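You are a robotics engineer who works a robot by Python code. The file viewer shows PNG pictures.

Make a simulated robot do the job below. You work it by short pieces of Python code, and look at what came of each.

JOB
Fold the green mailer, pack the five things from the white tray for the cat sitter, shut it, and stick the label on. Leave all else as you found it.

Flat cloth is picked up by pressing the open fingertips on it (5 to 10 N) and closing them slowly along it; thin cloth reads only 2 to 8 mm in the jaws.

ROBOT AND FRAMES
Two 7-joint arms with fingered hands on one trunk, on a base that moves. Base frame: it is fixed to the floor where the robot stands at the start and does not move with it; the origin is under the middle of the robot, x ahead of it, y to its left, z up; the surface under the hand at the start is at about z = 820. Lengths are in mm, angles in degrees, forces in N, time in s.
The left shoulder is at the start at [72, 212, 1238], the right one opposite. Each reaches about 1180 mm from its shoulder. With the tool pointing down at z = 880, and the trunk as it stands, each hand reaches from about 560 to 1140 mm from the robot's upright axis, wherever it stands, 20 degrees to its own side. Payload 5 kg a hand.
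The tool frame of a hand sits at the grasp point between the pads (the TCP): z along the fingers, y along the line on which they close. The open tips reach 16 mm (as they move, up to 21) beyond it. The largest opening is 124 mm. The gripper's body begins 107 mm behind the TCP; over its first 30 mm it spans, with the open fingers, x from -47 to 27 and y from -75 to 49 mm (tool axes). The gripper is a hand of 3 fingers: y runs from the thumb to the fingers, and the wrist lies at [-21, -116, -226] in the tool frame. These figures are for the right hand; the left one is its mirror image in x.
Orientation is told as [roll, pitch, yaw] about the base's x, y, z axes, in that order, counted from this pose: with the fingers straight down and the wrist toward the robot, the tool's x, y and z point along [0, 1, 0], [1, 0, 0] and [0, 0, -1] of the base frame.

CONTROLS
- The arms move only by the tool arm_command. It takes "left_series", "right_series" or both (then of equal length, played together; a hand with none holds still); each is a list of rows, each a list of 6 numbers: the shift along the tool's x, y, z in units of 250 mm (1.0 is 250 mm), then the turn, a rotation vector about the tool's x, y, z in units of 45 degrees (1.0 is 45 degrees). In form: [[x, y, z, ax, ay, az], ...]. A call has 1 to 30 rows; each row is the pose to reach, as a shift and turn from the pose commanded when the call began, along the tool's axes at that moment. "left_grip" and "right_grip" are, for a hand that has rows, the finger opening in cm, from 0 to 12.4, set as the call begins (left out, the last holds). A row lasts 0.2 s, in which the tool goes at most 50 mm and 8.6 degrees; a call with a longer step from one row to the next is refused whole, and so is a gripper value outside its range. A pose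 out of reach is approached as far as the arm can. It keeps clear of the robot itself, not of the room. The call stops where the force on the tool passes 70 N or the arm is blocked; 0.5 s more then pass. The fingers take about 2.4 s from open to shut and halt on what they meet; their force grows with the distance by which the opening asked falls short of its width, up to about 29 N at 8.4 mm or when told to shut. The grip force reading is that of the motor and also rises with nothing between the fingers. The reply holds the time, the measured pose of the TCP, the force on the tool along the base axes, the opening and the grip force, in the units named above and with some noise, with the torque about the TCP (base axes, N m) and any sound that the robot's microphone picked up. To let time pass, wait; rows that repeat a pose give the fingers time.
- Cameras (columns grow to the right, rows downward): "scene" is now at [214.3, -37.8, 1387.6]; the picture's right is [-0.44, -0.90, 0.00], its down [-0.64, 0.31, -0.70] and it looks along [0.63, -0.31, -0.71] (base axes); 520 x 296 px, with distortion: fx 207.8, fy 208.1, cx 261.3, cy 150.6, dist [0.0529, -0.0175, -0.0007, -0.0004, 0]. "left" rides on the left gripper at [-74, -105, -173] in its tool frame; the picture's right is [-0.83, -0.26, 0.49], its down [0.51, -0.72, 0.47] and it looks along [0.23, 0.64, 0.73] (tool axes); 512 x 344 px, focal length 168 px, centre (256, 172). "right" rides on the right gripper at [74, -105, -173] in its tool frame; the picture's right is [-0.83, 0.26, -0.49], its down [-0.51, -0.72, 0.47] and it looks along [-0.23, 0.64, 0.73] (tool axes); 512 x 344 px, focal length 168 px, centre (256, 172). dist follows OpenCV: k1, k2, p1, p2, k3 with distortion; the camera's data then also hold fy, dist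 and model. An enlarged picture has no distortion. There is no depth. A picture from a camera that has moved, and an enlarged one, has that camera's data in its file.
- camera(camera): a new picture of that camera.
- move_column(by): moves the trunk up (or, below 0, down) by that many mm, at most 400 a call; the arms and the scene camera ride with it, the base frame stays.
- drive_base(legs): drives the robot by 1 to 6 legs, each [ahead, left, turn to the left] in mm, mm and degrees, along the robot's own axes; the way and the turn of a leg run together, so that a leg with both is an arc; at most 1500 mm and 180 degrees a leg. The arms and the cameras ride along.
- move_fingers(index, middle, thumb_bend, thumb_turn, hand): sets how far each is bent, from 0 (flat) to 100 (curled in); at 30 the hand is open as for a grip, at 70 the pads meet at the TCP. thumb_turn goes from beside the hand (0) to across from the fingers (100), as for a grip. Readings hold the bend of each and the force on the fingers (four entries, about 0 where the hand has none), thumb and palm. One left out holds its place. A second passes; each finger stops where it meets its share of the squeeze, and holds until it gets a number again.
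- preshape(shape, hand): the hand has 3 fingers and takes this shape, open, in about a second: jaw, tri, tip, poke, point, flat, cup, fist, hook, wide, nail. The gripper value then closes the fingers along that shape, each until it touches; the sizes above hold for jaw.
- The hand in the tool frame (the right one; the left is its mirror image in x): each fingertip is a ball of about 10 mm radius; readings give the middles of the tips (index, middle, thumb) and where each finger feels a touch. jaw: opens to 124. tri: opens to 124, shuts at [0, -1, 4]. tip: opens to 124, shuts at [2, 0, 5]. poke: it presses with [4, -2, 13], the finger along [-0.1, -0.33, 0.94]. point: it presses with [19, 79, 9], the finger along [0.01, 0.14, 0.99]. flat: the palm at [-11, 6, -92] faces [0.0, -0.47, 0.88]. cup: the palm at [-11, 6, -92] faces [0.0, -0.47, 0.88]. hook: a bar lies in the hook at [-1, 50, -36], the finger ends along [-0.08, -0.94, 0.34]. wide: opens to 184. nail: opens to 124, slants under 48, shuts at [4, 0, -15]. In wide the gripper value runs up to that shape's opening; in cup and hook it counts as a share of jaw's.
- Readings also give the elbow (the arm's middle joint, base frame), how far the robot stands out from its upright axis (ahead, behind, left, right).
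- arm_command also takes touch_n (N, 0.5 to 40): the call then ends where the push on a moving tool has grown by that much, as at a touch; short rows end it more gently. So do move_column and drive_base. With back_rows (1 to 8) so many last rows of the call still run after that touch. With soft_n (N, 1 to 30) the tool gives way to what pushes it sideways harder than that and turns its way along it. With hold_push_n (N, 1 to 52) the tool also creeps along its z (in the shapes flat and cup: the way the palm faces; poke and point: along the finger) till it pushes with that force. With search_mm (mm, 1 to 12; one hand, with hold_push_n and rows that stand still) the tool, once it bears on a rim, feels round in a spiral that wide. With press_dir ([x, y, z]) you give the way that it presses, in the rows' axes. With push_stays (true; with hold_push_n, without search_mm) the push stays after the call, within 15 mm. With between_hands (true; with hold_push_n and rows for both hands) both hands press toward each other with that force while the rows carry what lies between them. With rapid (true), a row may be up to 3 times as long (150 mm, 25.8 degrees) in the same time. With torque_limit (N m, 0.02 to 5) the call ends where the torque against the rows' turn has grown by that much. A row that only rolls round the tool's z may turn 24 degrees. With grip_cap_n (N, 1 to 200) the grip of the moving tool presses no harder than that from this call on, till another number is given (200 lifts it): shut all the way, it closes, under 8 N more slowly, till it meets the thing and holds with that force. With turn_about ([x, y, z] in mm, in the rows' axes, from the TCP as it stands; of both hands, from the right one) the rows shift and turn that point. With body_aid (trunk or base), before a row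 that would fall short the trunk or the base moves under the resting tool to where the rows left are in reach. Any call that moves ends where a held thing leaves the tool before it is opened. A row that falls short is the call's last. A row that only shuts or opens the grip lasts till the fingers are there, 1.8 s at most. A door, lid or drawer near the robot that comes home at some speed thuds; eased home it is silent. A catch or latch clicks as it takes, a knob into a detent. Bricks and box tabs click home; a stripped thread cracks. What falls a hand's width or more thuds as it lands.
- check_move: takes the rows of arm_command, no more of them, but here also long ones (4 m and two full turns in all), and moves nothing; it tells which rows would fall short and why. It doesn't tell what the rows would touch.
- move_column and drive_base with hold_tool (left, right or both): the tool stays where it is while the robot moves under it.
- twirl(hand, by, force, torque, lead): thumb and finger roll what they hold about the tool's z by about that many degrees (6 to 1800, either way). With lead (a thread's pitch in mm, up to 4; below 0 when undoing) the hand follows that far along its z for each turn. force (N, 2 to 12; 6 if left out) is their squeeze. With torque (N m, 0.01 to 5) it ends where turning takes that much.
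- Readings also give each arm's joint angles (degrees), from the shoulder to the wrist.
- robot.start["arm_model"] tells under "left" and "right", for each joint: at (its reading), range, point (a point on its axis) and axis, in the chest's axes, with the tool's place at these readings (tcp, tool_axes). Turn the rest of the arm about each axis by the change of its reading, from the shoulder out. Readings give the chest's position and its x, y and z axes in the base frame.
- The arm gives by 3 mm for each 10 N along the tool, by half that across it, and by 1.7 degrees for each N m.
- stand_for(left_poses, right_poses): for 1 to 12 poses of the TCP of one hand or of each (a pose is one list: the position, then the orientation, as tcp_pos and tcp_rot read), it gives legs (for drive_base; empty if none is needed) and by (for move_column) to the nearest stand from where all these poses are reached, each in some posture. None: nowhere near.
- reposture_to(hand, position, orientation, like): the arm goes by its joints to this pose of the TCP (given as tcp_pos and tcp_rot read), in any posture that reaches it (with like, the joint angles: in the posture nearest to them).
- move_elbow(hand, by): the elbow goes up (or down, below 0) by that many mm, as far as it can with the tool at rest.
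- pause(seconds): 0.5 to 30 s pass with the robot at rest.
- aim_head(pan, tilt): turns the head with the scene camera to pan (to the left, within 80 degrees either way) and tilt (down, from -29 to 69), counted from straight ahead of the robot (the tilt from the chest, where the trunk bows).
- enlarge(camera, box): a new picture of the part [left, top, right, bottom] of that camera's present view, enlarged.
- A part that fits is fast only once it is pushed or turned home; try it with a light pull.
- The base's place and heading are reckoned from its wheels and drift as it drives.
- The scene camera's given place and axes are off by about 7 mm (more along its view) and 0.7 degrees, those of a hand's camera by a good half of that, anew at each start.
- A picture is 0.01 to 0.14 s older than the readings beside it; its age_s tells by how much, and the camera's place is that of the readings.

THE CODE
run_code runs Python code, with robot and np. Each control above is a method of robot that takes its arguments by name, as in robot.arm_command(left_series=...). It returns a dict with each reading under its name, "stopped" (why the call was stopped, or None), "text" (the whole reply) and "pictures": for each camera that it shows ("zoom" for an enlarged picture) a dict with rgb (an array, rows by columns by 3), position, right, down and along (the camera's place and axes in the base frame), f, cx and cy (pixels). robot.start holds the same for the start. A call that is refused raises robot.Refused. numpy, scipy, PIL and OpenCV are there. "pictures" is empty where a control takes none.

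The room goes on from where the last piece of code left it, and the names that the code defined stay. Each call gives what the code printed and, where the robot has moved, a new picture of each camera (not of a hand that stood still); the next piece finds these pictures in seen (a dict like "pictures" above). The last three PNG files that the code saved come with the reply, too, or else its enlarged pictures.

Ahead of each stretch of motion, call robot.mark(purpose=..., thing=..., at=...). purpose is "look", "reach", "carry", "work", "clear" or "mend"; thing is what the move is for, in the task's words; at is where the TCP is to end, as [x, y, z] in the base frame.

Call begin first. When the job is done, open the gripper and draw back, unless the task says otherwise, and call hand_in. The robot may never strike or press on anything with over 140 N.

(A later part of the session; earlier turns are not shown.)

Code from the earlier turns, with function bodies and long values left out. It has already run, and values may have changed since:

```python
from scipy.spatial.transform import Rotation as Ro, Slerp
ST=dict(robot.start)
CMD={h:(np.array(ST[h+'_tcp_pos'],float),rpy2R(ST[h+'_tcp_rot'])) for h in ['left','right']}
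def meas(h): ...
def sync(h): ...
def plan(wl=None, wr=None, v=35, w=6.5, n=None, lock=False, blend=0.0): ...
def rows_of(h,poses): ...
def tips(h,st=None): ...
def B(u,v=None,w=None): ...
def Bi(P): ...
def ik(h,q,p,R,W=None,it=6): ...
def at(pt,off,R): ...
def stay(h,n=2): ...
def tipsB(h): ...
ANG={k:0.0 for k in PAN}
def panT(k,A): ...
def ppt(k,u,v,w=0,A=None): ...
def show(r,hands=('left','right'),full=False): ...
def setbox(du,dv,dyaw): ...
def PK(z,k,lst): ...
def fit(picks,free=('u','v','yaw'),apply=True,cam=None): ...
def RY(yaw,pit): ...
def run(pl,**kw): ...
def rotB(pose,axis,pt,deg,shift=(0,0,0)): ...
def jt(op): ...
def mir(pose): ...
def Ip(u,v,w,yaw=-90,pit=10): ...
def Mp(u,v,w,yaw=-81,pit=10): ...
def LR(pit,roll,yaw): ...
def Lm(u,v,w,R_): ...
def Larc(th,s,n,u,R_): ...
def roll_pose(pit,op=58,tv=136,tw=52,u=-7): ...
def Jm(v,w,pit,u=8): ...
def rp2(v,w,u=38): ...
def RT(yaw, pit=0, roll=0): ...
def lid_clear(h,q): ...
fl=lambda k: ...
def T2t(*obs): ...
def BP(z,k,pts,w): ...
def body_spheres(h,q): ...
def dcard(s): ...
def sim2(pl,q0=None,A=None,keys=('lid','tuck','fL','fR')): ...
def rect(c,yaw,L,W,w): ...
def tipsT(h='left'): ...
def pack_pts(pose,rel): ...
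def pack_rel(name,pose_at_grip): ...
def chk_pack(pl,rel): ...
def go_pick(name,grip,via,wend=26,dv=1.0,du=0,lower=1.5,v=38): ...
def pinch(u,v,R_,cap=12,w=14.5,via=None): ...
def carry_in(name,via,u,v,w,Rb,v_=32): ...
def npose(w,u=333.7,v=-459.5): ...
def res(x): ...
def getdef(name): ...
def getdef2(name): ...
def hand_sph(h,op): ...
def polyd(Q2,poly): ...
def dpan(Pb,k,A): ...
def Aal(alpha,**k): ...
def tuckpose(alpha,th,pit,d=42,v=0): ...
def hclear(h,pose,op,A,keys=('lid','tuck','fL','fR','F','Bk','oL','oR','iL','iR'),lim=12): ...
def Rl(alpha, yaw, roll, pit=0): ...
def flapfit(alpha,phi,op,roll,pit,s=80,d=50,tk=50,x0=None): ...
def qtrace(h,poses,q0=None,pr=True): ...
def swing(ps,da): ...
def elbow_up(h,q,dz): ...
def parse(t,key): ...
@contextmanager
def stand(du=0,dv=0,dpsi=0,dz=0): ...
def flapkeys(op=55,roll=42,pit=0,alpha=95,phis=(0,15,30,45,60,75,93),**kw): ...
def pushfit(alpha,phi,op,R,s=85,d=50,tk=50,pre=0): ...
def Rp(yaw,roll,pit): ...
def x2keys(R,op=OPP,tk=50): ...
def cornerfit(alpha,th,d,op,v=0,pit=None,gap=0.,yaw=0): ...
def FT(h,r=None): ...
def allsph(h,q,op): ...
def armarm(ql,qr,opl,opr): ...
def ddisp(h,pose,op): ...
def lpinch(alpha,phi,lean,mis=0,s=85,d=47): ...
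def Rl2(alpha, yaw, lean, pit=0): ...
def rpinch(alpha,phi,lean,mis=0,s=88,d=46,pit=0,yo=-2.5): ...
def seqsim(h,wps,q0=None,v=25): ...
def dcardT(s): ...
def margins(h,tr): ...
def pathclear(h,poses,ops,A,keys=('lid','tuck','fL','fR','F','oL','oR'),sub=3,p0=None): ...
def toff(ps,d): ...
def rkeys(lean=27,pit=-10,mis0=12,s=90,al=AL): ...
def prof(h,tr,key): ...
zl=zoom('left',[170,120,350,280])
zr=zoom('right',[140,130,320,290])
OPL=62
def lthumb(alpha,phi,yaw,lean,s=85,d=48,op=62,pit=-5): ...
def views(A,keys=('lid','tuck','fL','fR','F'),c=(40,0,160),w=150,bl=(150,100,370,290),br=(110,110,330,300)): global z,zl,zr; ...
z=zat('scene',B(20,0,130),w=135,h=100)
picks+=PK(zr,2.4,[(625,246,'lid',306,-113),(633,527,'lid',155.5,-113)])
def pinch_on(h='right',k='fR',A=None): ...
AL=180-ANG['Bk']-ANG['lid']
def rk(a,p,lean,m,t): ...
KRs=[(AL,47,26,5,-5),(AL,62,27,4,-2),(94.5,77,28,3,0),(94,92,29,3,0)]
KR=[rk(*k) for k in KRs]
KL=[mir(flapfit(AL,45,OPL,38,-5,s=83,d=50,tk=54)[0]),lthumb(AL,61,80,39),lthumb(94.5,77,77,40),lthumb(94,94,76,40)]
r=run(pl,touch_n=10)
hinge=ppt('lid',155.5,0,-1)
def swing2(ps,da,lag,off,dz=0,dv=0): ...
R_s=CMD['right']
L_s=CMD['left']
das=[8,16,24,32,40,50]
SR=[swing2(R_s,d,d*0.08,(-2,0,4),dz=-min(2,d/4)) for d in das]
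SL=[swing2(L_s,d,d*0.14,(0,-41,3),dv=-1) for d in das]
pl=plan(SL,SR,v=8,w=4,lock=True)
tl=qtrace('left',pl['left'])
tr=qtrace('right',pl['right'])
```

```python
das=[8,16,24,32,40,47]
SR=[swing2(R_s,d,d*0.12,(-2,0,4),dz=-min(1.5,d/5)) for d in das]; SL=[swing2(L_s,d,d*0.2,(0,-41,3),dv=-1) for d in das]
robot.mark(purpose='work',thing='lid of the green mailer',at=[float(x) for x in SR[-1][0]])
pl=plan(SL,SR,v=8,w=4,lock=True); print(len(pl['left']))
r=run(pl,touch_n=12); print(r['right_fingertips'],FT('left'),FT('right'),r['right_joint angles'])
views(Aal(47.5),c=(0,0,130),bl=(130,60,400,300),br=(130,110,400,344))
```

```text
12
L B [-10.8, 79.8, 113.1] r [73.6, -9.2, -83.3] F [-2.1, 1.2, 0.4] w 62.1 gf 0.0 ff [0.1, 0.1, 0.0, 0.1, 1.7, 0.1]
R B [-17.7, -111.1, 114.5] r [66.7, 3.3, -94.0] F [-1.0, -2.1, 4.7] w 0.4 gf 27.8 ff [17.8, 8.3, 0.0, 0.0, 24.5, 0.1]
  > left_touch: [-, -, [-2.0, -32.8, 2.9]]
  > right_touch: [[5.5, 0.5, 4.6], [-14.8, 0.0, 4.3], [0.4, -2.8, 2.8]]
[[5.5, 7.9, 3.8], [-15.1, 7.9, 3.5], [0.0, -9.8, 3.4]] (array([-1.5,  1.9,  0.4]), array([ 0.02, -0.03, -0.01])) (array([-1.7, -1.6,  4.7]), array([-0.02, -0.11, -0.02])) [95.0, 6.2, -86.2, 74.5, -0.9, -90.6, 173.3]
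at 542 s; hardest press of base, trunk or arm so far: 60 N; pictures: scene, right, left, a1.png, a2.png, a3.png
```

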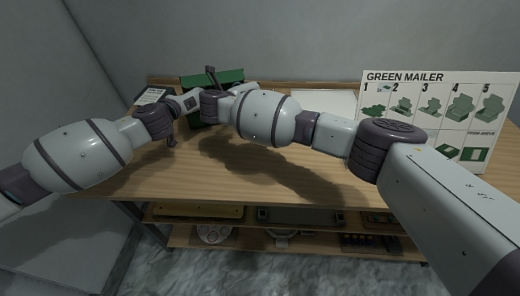

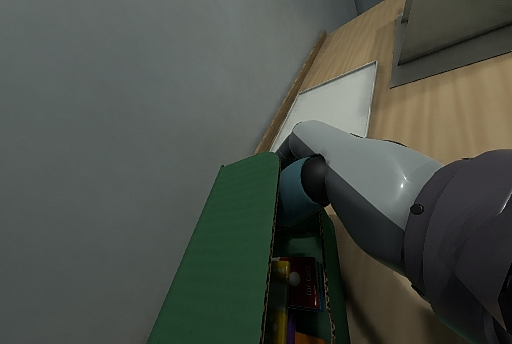

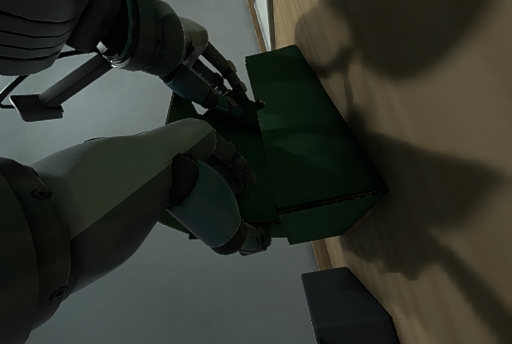

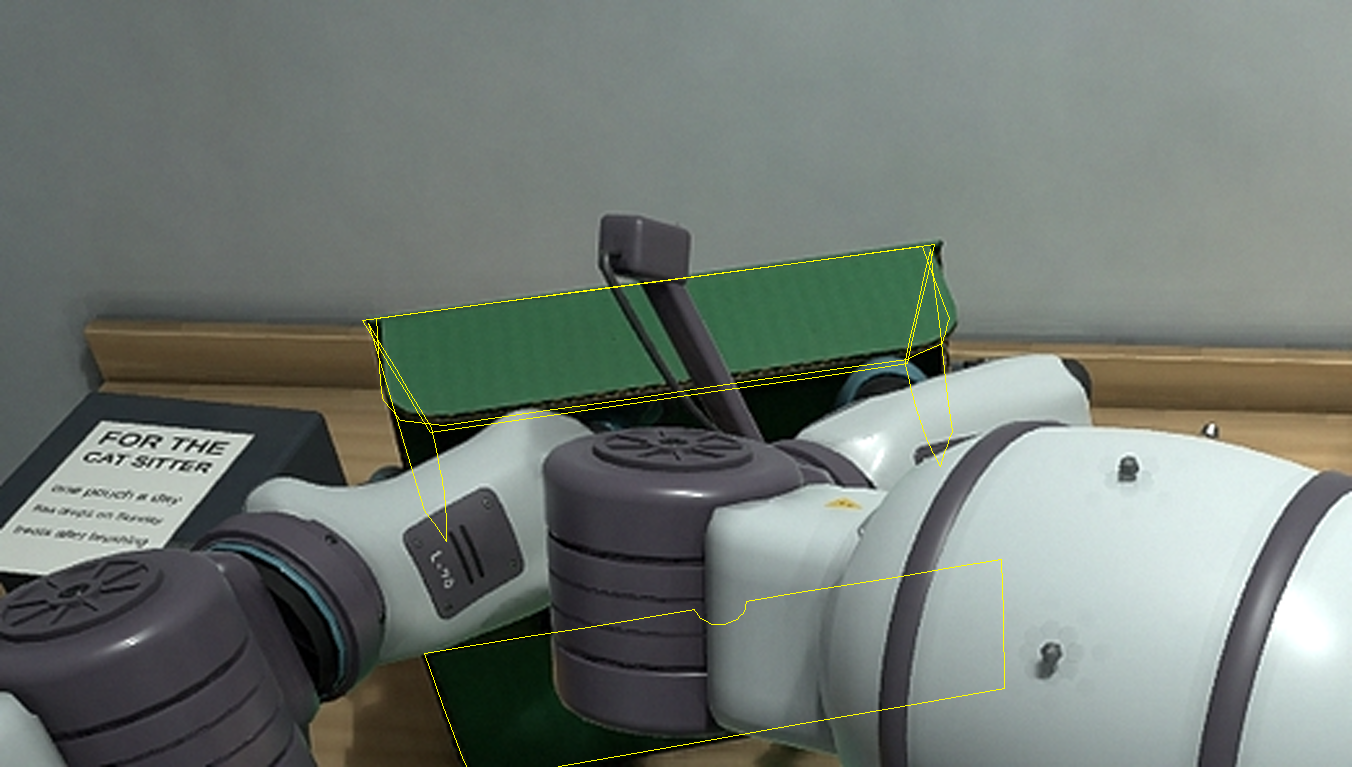

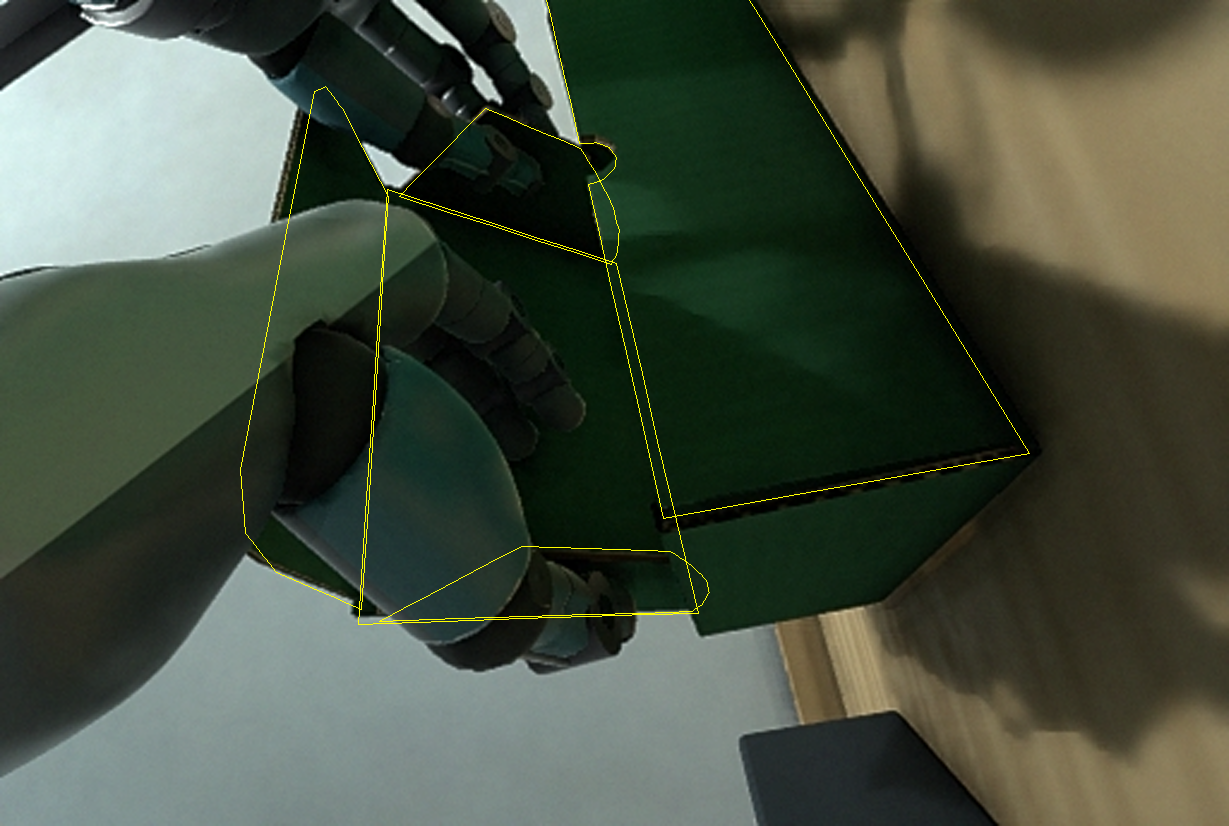

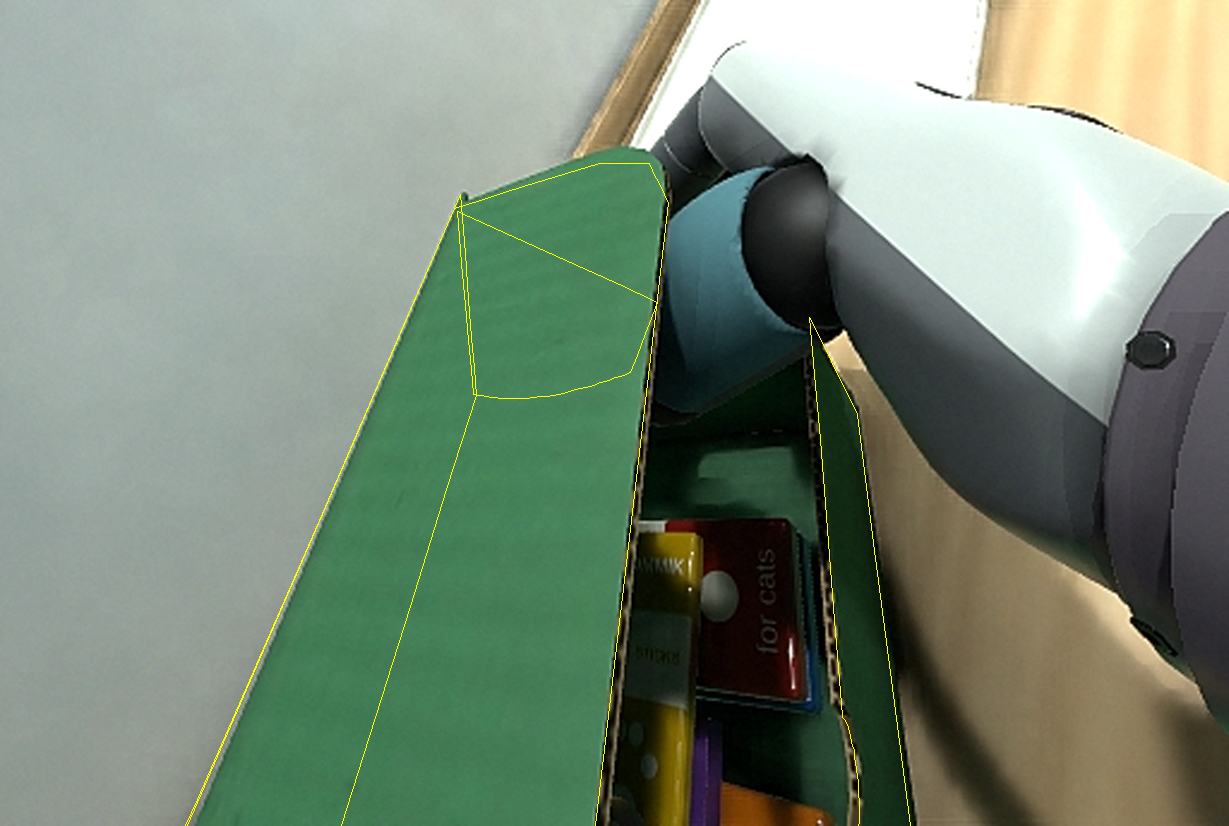

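```python
setbox(0.5,-1.5,0); ANG['lid']=180-48-ANG['Bk']; ANG['tuck']=52
def cornerpose(alpha,th,d,c,v=50,gt=0,gf=0,yaw=0):
    A=Aal(alpha,tuck=th); T=ppt('tuck',306+d,v,-2.5-8.8-gt,A); M=ppt('lid',306-c,v,-2.5-8.8-gf,A)
    D=M-T; op=np.hypot(D[0],D[2])-20; pit=np.degrees(np.arctan2(-D[2],D[0]))-np.degrees(np.arctan2(1.3,op+20)); R=RY(yaw,pit)
    return (at(B(T),jt(op),R),R),op,pit,A
CS=[(48,52,60,48),(44,67,56,46),(39,83,52,44),(33,100,47,42),(27,101,42,40),(20,101,35,38)]
for c in CS:
    ps,op,pit,A=cornerpose(*c); print(c,round(op,1),round(pit,1),Bi(ps[0]).round(0),hclear('left',ps,op,A,keys=('lid','tuck','F')), 'tip',ppt('tuck',378.5,0,-2.5,A).round(0))
C0,OPC,_,_=cornerpose(*CS[0],gt=2,gf=0.5); print(OPC)
Rl0=CMD['left'][1]; sl=Slerp([0,1],Ro.from_matrix([Rl0,C0[1]]))
wl=[(B(-14,86,115),Rl0),(B(-65,98,128),Rl0),(B(-108,128,150),sl(0.08).as_matrix()),(B(-128,145,215),sl(0.35).as_matrix()),(B(-90,110,275),sl(0.72).as_matrix()),(B(-28,54,245),C0[1]),(C0[0]+[0,0,18],C0[1])]
pl=plan(wl,None,v=26,w=7,blend=0); n=len(pl['left']); tl=qtrace('left',pl['left']); qr=np.array(ST['right_joint angles'])
ops=np.minimum(62+10*np.arange(1,n+1),OPC)
print(n,pathclear('left',pl['left'],62,ANG),pathclear('left',pl['left'],ops,ANG),margins('left',tl))
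print([round(armarm(t[0],qr,o,2.5)) for t,o in zip(tl,ops)], prof('left',tl,'wall'))
q_,e_=ik('left',tl[-1][0],*C0); print(q_.round(0),e_,armarm(q_,qr,OPC,2.5))
```

```text
(48, 52, 60, 48) 86.2 18.5 [-26.  50. 181.] {'lid': {'i0': -0.1, 'i': 4.2, 'm0': -0.1, 'm': 4.2}, 'tuck': {'t0': -0.2, 't': 5.0}} tip [-89.   0. 185.]
(44, 67, 56, 46) 76.6 6.5 [-31.  50. 167.] {'lid': {'i0': -0.1, 'i': 4.2, 'm0': -0.1, 'm': 4.2}, 'tuck': {'t0': -0.2, 't': 5.1}} tip [-92.   0. 155.]
(39, 83, 52, 44) 65.7 -6.9 [-35.  50. 152.] {'lid': {'i0': -0.1, 'i': 4.0, 'm0': -0.1, 'm': 4.0}, 'tuck': {'t0': -0.2, 't': 5.3}} tip [-86.   0. 123.]
(33, 100, 47, 42) 53.1 -21.0 [-37.  50. 136.] {'lid': {'i0': -0.1, 'i': 3.7, 'm0': -0.1, 'm': 3.7}, 'tuck': {'t0': -0.2, 't': 5.5}} tip [-72.   0.  93.]
(27, 101, 42, 40) 48.1 -25.9 [-42.  50. 126.] {'lid': {'i0': -0.1, 'i': 3.8, 'm0': -0.1, 'm': 3.8}, 'tuck': {'t0': -0.2, 't': 5.6}} tip [-72.   0.  76.]
(20, 101, 35, 38) 42.4 -29.6 [-47.  50. 114.] {'lid': {'i0': -0.1, 'i': 3.9, 'm0': -0.1, 'm': 3.9}, 'tuck': {'t0': -0.2, 't': 5.8}, 'F': {'t': 11.7}} tip [-70.   0.  57.]
87.26749830048433
22 {'lid': (6.4, 'i0', 21), 'tuck': (-4.6, 'm0', 5), 'fL': (4.7, 't0', 0), 'F': (29.8, 't', 0), 'oL': (19.5, 't0', 0)} {'lid': (12.4, 'i0', 21), 'tuck': (-10.0, 'm', 5), 'fL': (9.6, 't0', 0), 'F': (29.8, 't', 0), 'oL': (19.3, 't0', 0)} {'card': 483, 'wall': 81, 'table': 107, 'err': 0, 'q4': 74, 'q6': 108, 'q7': 40, 'q6min': 28}
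[15, -3, -16, -22, -22, -18, -7, 9, 27, 44, 50, 59, 71, 76, 77, 75, 71, 62, 53, 50, 48, 49] [116, 106, 96, 86, 81, 83, 86, 90, 96, 109, 124, 140, 156, 172, 189, 207, 227, 247, 267, 287, 292, 292]
[  92.   29.  -39.   74.   42. -103.   40.] 0.2172073755127431 52.04480806905265
at 542 s; hardest press of base, trunk or arm so far: 60 N; pictures: none, as the robot has not moved
```

```python
wl=[(B(-13,100,114),Rl0),(B(-30,128,116),Rl0),(B(-68,140,119),Rl0),(B(-88,178,130),sl(0.04).as_matrix()),(B(-88,192,190),sl(0.25).as_matrix()),(B(-70,145,255),sl(0.62).as_matrix()),(B(-32,62,240),C0[1]),(C0[0]+[0,0,28],C0[1])]
pl=plan(wl,None,v=24,w=7.5,blend=0); n=len(pl['left']); tl=qtrace('left',pl['left'])
print(n,pathclear('left',pl['left'],62,ANG),margins('left',tl))
print([round(armarm(t[0],qr,62,2.5)) for t in tl], prof('left',tl,'wall'),min(ddisp('left',p,62) for p in pl['left']))
print([ (i,pathclear('left',[p],62,ANG,p0=p,sub=1)) for i,p in enumerate(pl['left'])][:14])
```

```text
22 {'lid': (13.0, 'i0', 21), 'tuck': (8.2, 'p', 0), 'fL': (0.8, 'm0', 3), 'oL': (18.2, 't0', 0)} {'card': 487, 'wall': 62, 'table': 104, 'err': 0, 'q4': 73, 'q6': 106, 'q7': 41, 'q6min': 25}
[36, 37, 29, 23, 30, 37, 35, 40, 53, 60, 67, 64, 70, 84, 100, 98, 91, 80, 69, 61, 55, 53] [115, 102, 92, 83, 72, 63, 62, 63, 66, 78, 92, 107, 124, 141, 160, 181, 202, 223, 244, 265, 279, 285] 68.0
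[(0, {'lid': (16.0, 'm0', 0), 'tuck': (9.6, 'm', 0), 'fL': (24.3, 't0', 0), 'oL': (25.2, 't0', 0)}), (1, {'lid': (24.1, 'm0', 0), 'tuck': (11.1, 'm', 0), 'fL': (13.6, 'm0', 0)}), (2, {'tuck': (15.0, 'm', 0), 'fL': (3.3, 'm0', 0)}), (3, {'tuck': (17.8, 'm', 0), 'fL': (6.7, 'm0', 0)}), (4, {'tuck': (18.8, 'm', 0), 'fL': (16.7, 'i0', 0)}), (5, {'tuck': (23.4, 'm', 0)}), (6, {'tuck': (21.6, 'm', 0)}), (7, {'tuck': (19.7, 'i', 0)}), (8, {'tuck': (27.9, 'i', 0)}), (9, {'tuck': (29.0, 'i', 0)}), (10, {}), (11, {}), (12, {}), (13, {})]
at 542 s; hardest press of base, trunk or arm so far: 60 N; pictures: none, as the robot has not moved
```

```python
wl=[(B(-14,100,114),Rl0),(B(-33,124,116),Rl0),(B(-72,134,119),Rl0),(B(-90,176,130),sl(0.04).as_matrix()),(B(-88,192,190),sl(0.25).as_matrix()),(B(-70,145,255),sl(0.62).as_matrix()),(B(-32,62,240),C0[1]),(C0[0]+[0,0,26],C0[1])]
pl=plan(wl,None,v=24,w=7.5); print(pathclear('left',pl['left'],62,ANG))
robot.mark(purpose='reach',thing='lid and tuck flap of the green mailer',at=[float(x) for x in C0[0]])
r=run(pl); show(r,('right',)); print(FT('right'))
views(ANG,c=(0,0,130),bl=(130,120,400,344),br=(130,110,400,344))
```

```text
{'lid': (11.7, 'i0', 21), 'tuck': (8.6, 'p', 0), 'fL': (6.5, 'm0', 3), 'oL': (18.2, 't0', 0)}
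L B [-27.3, 52.4, 209.0] r [-0.1, 19.3, -0.0] F [0.0, 0.3, -0.4] w 62.0 gf 0.1 ff [0.0, 0.1, 0.0, 0.1, 0.0, 0.0]
  > right_touch: [[8.9, -0.2, 3.7], [-16.1, 1.4, 4.2], [0.9, -2.1, 2.8]]
R B [-18.7, -109.2, 115.1] r [66.5, 3.0, -93.9] F [-1.5, -0.3, 3.6] w 1.2 gf 28.3 ff [13.3, 10.9, 0.0, 0.0, 24.0, 0.1]
  > right_touch: [[8.9, -0.2, 3.7], [-16.1, 1.4, 4.2], [0.9, -2.1, 2.8]]
(array([-1.5,  0.3,  3.6]), array([-0.08, -0.07,  0.03]))
at 547 s; hardest press of base, trunk or arm so far: 60 N; pictures: scene, left, a1.png, a2.png, a3.png
```

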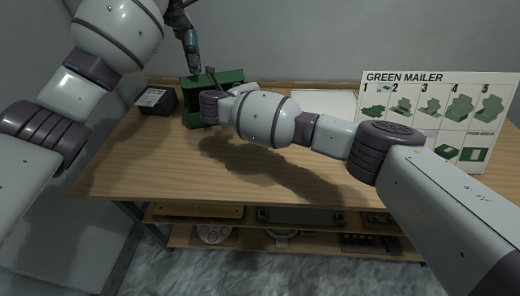

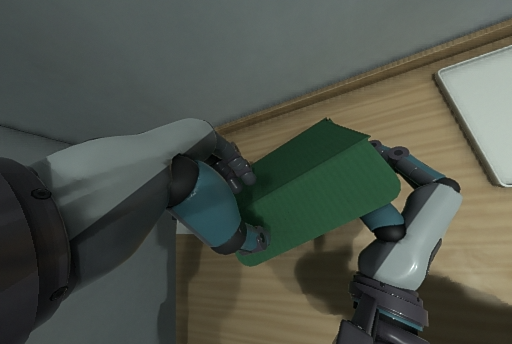

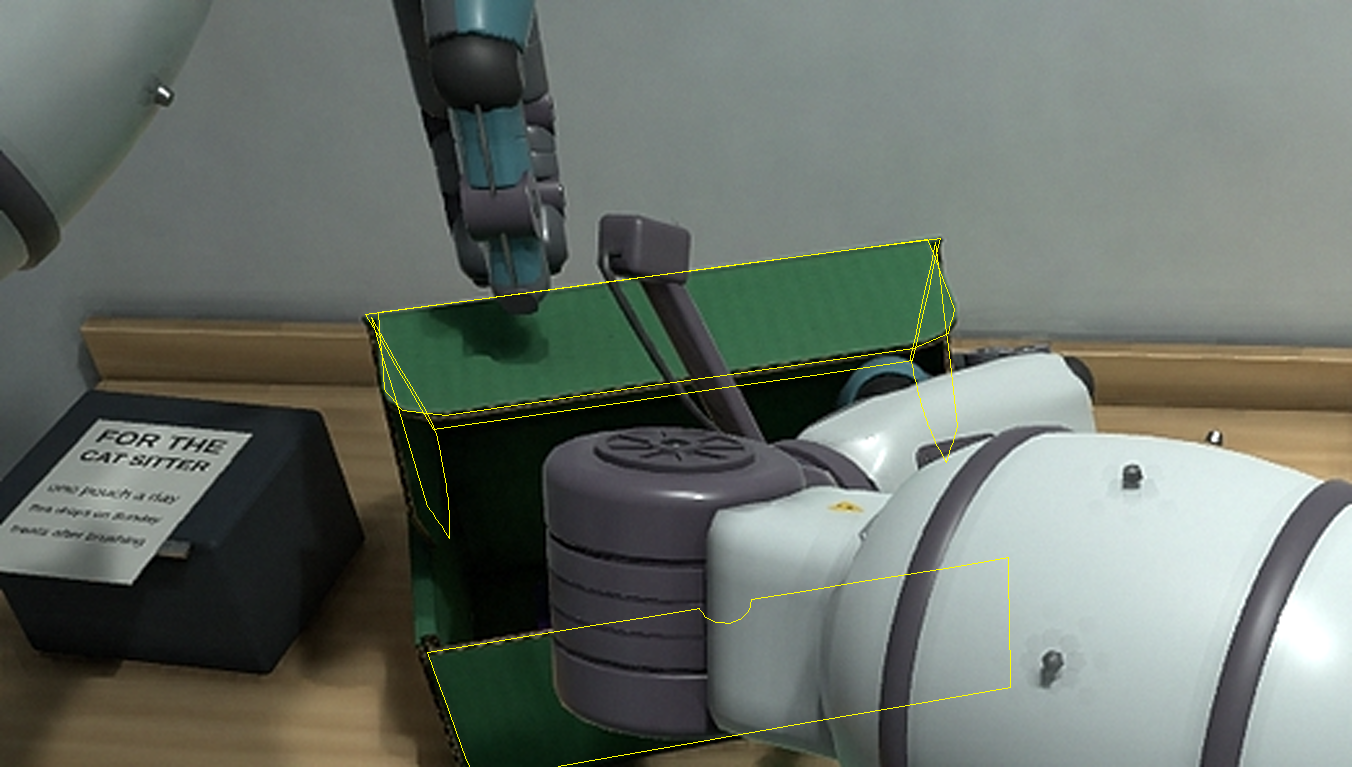

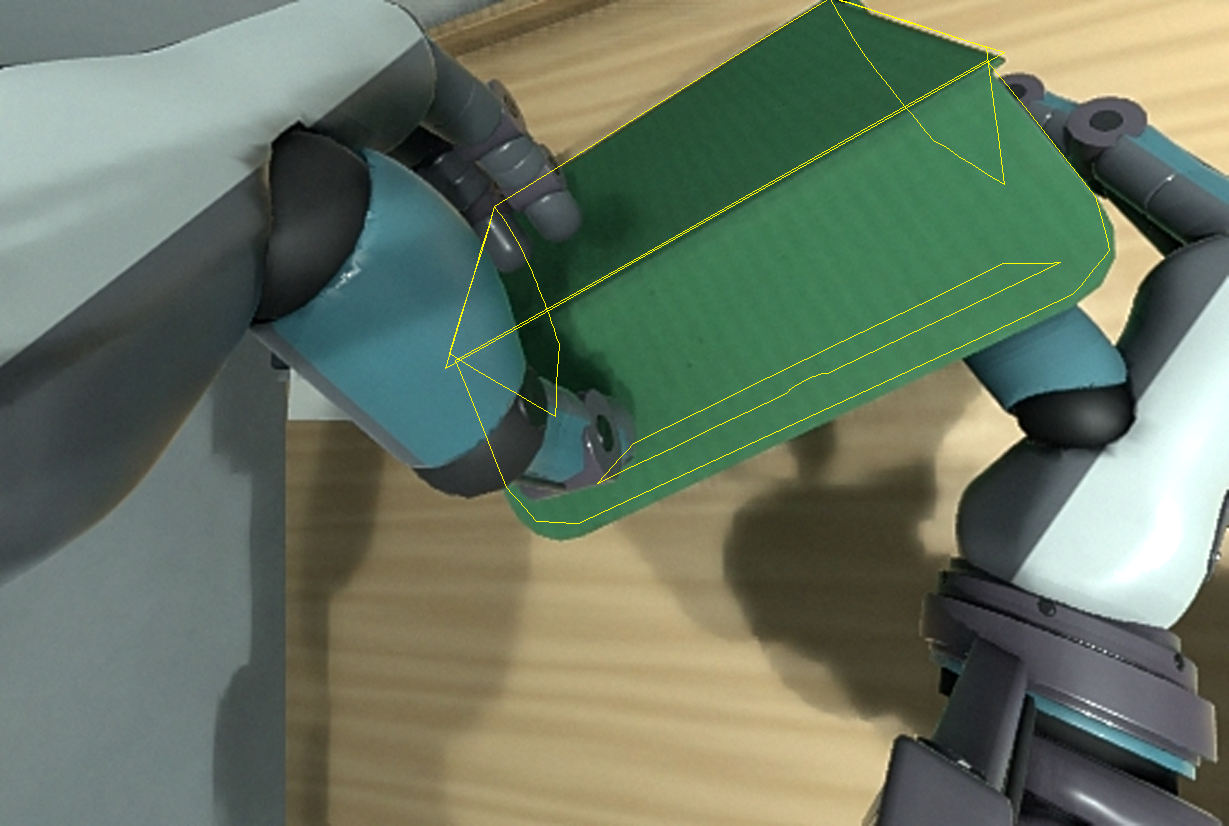

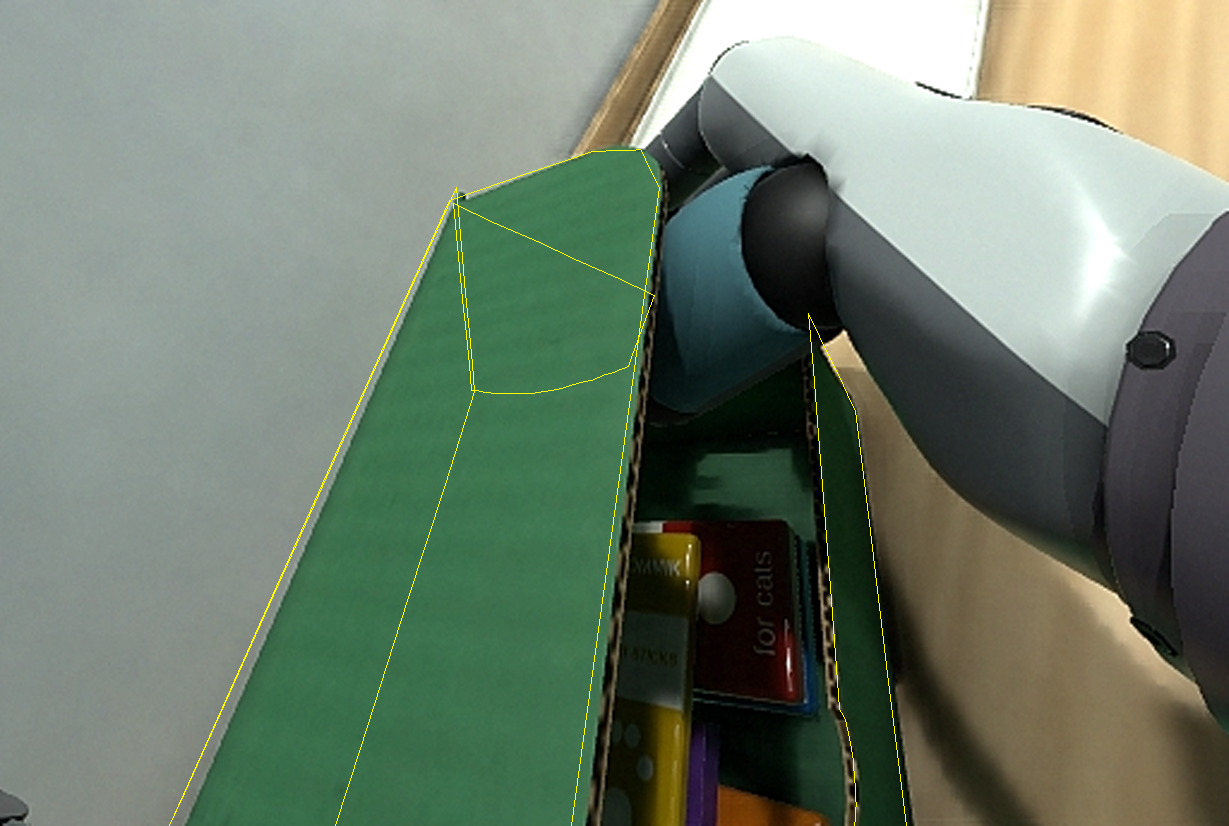

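```python
ANG['lid']=180-47.3-ANG['Bk']; ANG['fL']=88
C0,OPC,_,_=cornerpose(47.3,52,60,48,gt=2,gf=-0.5); print(OPC,Bi(C0[0]).round(1))
pl=plan([C0],None,v=6)
r=run(pl,left_grip=round(OPC/10,2),grip_cap_n=12); print(FT('left'),FT('right'),tipsB('left'))
sync('right'); Rr0=CMD['right'][1]; RPK=Rp(-20,20,-12); sr=Slerp([0,1],Ro.from_matrix([Rr0,RPK]))
wr=[(B(-21,-110,116),Rr0),(B(-24,-110,117),Rr0),(B(-65,-111,123),Rr0),(B(-112,-120,134),sr(0.05).as_matrix()),(B(-140,-175,165),sr(0.4).as_matrix()),(B(-130,-205,200),RPK)]
plx=plan(None,wr,v=22,w=7.5); tr=qtrace('right',plx['right']); ql=np.array(ST['left_joint angles'])
print(len(tr),pathclear('right',plx['right'],28,ANG),margins('right',tr),[round(armarm(ql,t[0],OPC,28)) for t in tr])
```

```text
86.80028171079235 [-27.   50.3 180.7]
L B [-26.7, 49.1, 179.9] r [-0.2, 19.4, -0.0] F [0.2, 0.4, 0.3] w 86.2 gf 0.1 ff [0.0, 0.0, 0.1, 0.0, 1.0, 0.1]
  > left_touch: [-, -, [-0.8, -50.7, 13.3]]
  > right_touch: [[8.4, -0.5, 4.0], [-16.0, 0.4, 4.6], [1.3, -2.4, 2.2]]
(array([0.3, 0.3, 0.3]), array([-0.  ,  0.04, -0.01])) (array([-1.8,  0.7,  2.3]), array([-0.1 , -0.12, -0.03])) [[ 20.9  41.3 158.1]
 [ 20.5  65.3 157.6]
 [-80.   49.4 195.3]]
15 {'tuck': (11.7, 't', 0), 'fR': (11.0, 'm0', 0), 'oR': (12.3, 'm0', 0), 'F': (25.2, 'm0', 2)} {'card': 126, 'wall': 563, 'table': 119, 'err': 0, 'q4': 79, 'q6': 99, 'q7': 172, 'q6min': 53} [70, 74, 82, 93, 109, 124, 140, 156, 166, 170, 170, 170, 169, 169, 169]
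at 549 s; hardest press of base, trunk or arm so far: 60 N; pictures: scene, left
```

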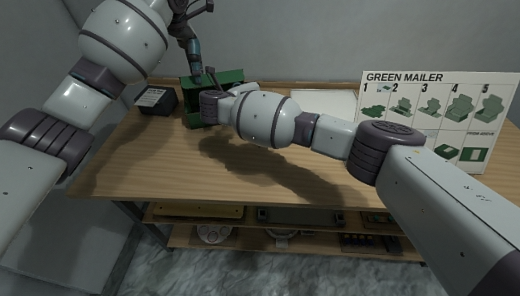

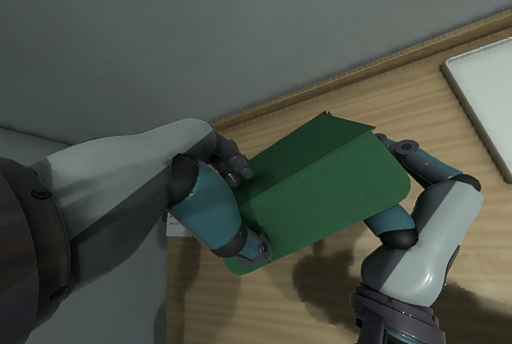

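```python
robot.mark(purpose='clear',thing='side flap of the lid',at=[float(x) for x in B(-130,-205,200)])
r=run(stay('right',2),right_grip=2.8,quiet=True); print(r['right_grip_width'],r['right_finger forces'],r['left_finger forces'],FT('left'))
sync('right'); Rr0=CMD['right'][1]
if r['right_grip_width']>15:
    wr=[(B(-24,-110,115),Rr0),(B(-65,-111,120),Rr0),(B(-112,-120,131),sr(0.05).as_matrix()),(B(-140,-175,165),sr(0.4).as_matrix()),(B(-130,-205,200),RPK)]
    r=run(plan(None,wr,v=22,w=7.5),goon=True); show(r,('left',)); print(FT('left'))
views(ANG,c=(0,0,120),w=135,bl=(150,90,430,320),br=(20,100,300,330))
```

```text
27.9 [0.0, 0.0, 0.0, 0.0, 0.0, 0.0] [0.1, 0.0, 0.0, 0.1, 0.6, 0.0] (array([0. , 1.1, 0.9]), array([ 0.01,  0.06, -0.04]))
R B [-129.0, -205.3, 201.0] r [20.8, -11.4, -24.2] F [-0.8, 0.0, -1.4] w 27.9 gf 0.0 ff [0.0, 0.1, 0.0, 0.1, 0.0, 0.1]
  > left_touch: [-, -, [-0.4, -50.4, 13.4]]
L B [-25.1, 49.2, 181.1] r [0.1, 18.7, 0.2] F [0.3, 0.8, 0.0] w 86.0 gf 0.2 ff [0.1, 0.0, 0.0, 0.0, 0.3, 0.1]
  > left_touch: [-, -, [-0.4, -50.4, 13.4]]
(array([0.6, 0.6, 0. ]), array([ 0.01,  0.03, -0.01]))
at 554 s; hardest press of base, trunk or arm so far: 60 N; pictures: scene, right, a1.png, a2.png, a3.png
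```

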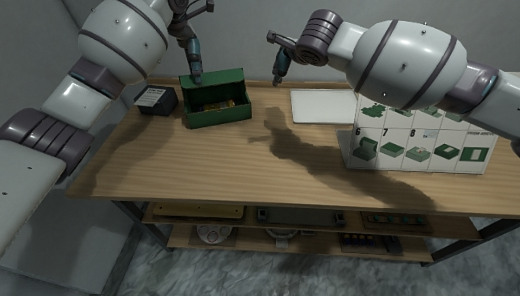

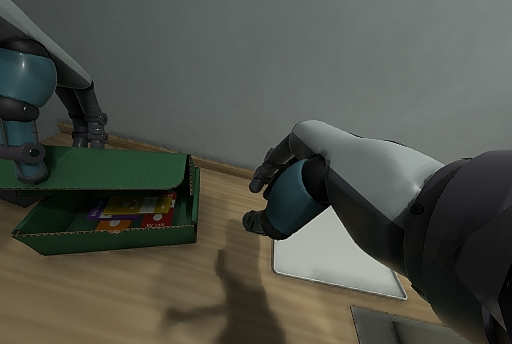

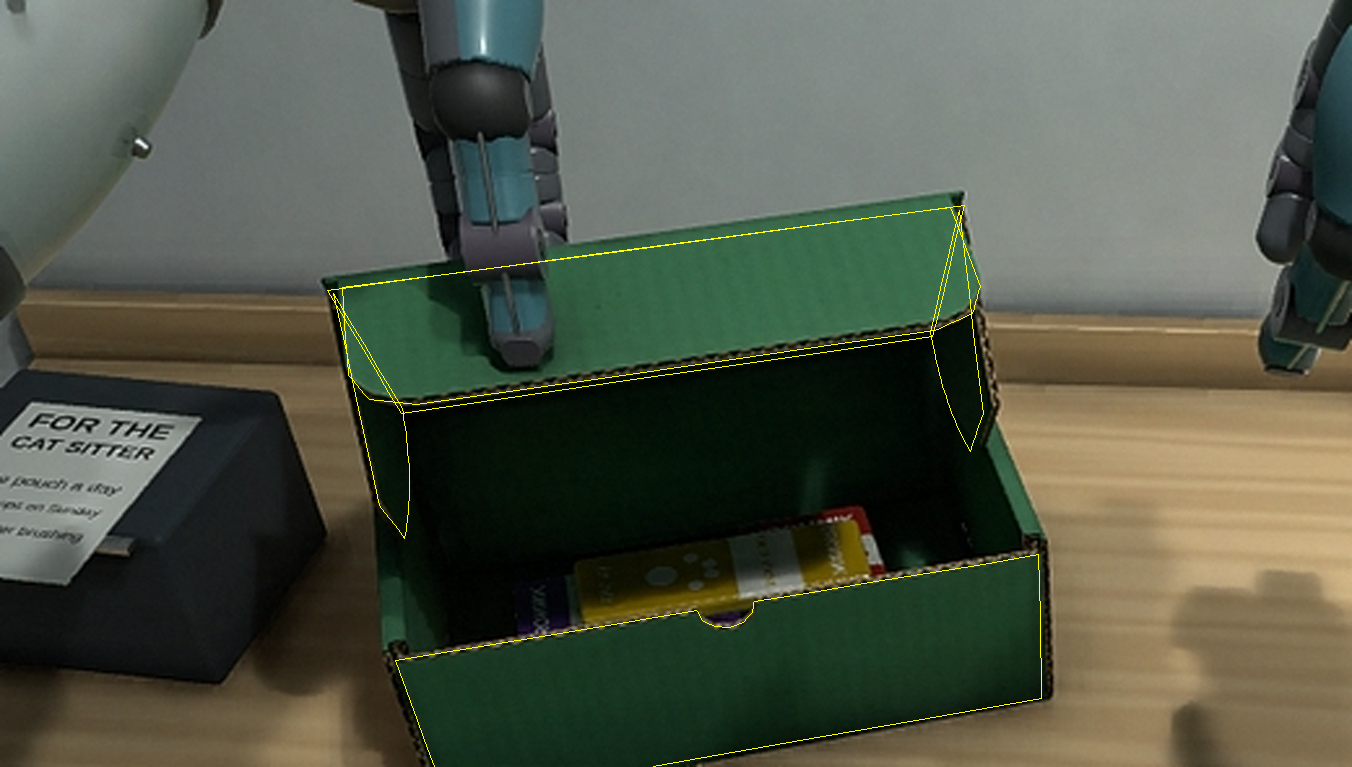

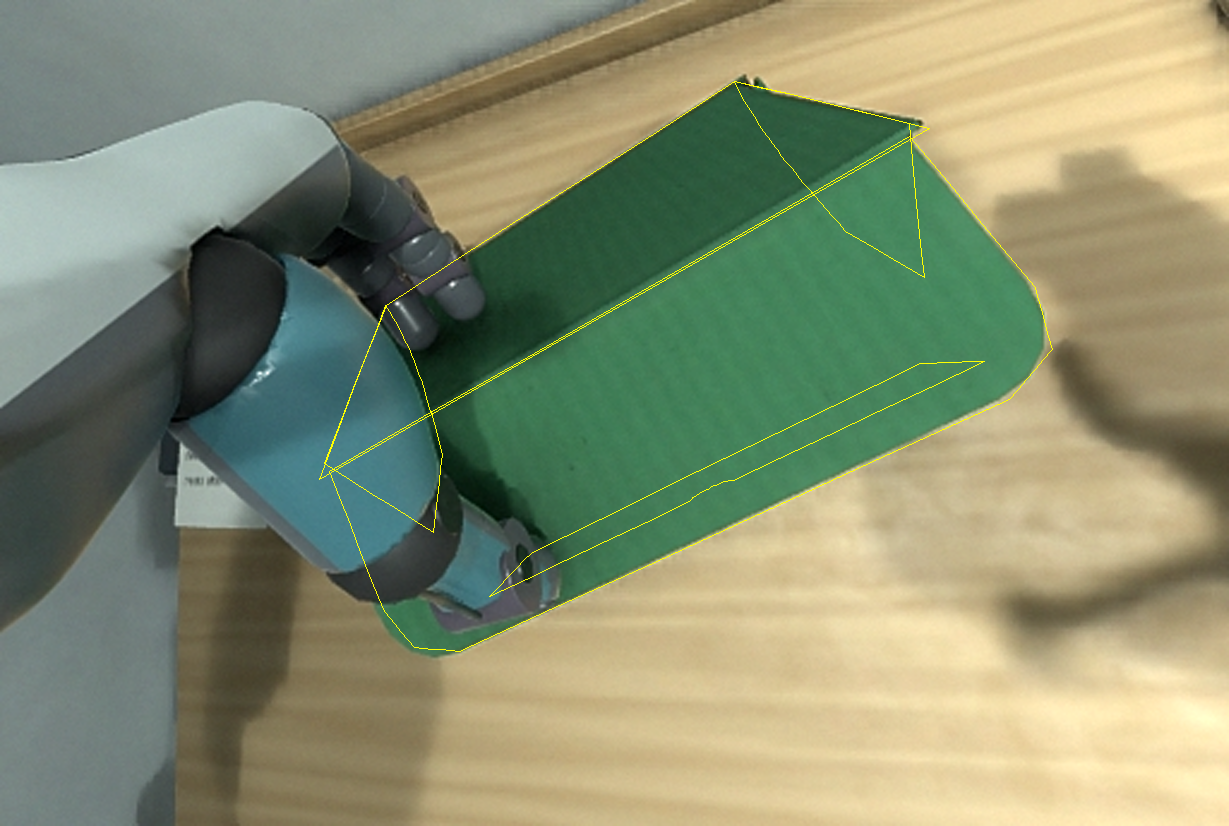

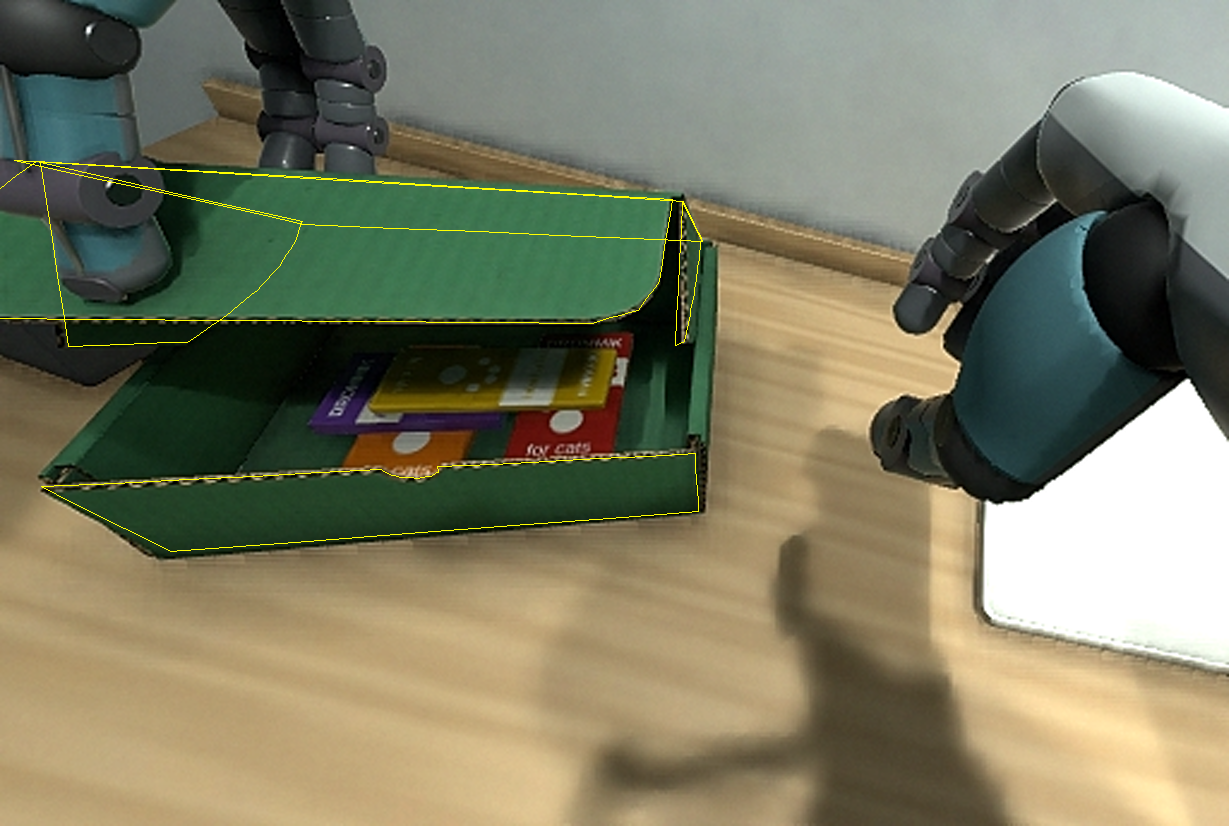

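```python
ANG['lid']=180-48-ANG['Bk']; ANG['fR']=88; sync('left')
CS=[(44.5,67,57,46),(40,83,53,44),(35,100,48,42)]
robot.mark(purpose='work',thing='lid and tuck flap of the green mailer',at=[float(x) for x in cornerpose(20,101,35,38)[0][0]])
for c in CS:
    ps,op,pit,A=cornerpose(*c)
    r=run(plan([ps],None,v=8,w=4.8),left_grip=round(op/10,2),grip_cap_n=12,quiet=True,goon=True)
    print(c,round(op,1),r['left_grip_width'],r['left_finger forces'],FT('left'),Bi(meas('left')[0]).round(1),Bi(ps[0]).round(1),r['left_fingertips'])
    if r['stopped'] or np.linalg.norm(r['left_wrist_force'])>12: break
views(A,c=(0,0,120),w=135,bl=(150,90,430,320),br=(10,110,260,310))
```

```text
(44.5, 67, 57, 46) 77.4 69.7 [1.2, 1.9, 0.1, 0.0, 1.9, 0.0] (array([ 0.5, -0.2,  3. ]), array([-0.02, -0.07,  0.07])) [-29.3  50.1 168.5] [-30.8  50.3 168. ] [[-8.5, 44.1, 4.7], [15.1, 45.8, 4.8], [-0.4, -44.1, 4.5]]
(40, 83, 53, 44) 66.5 61.2 [1.2, 1.5, 0.0, 0.1, 2.6, 0.1] (array([-0.9, -0.8,  1.9]), array([-0.01, -0.03,  0.03])) [-36.2  51.1 153.4] [-34.1  50.3 153.4] [[-8.4, 40.2, 5.0], [15.6, 40.6, 5.3], [-0.1, -40.7, 3.8]]
(35, 100, 48, 42) 53.8 54.3 [1.6, 0.7, 0.0, 0.0, 3.5, 0.1] (array([-1.7,  0.7,  2.1]), array([0.02, 0.06, 0.02])) [-33.5  48.9 140.6] [-34.9  50.3 140. ] [[-8.3, 35.9, 5.4], [14.9, 36.0, 4.0], [-0.2, -37.1, 2.8]]
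at 557 s; hardest press of base, trunk or arm so far: 60 N; pictures: scene, left, a1.png, a2.png, a3.png
```

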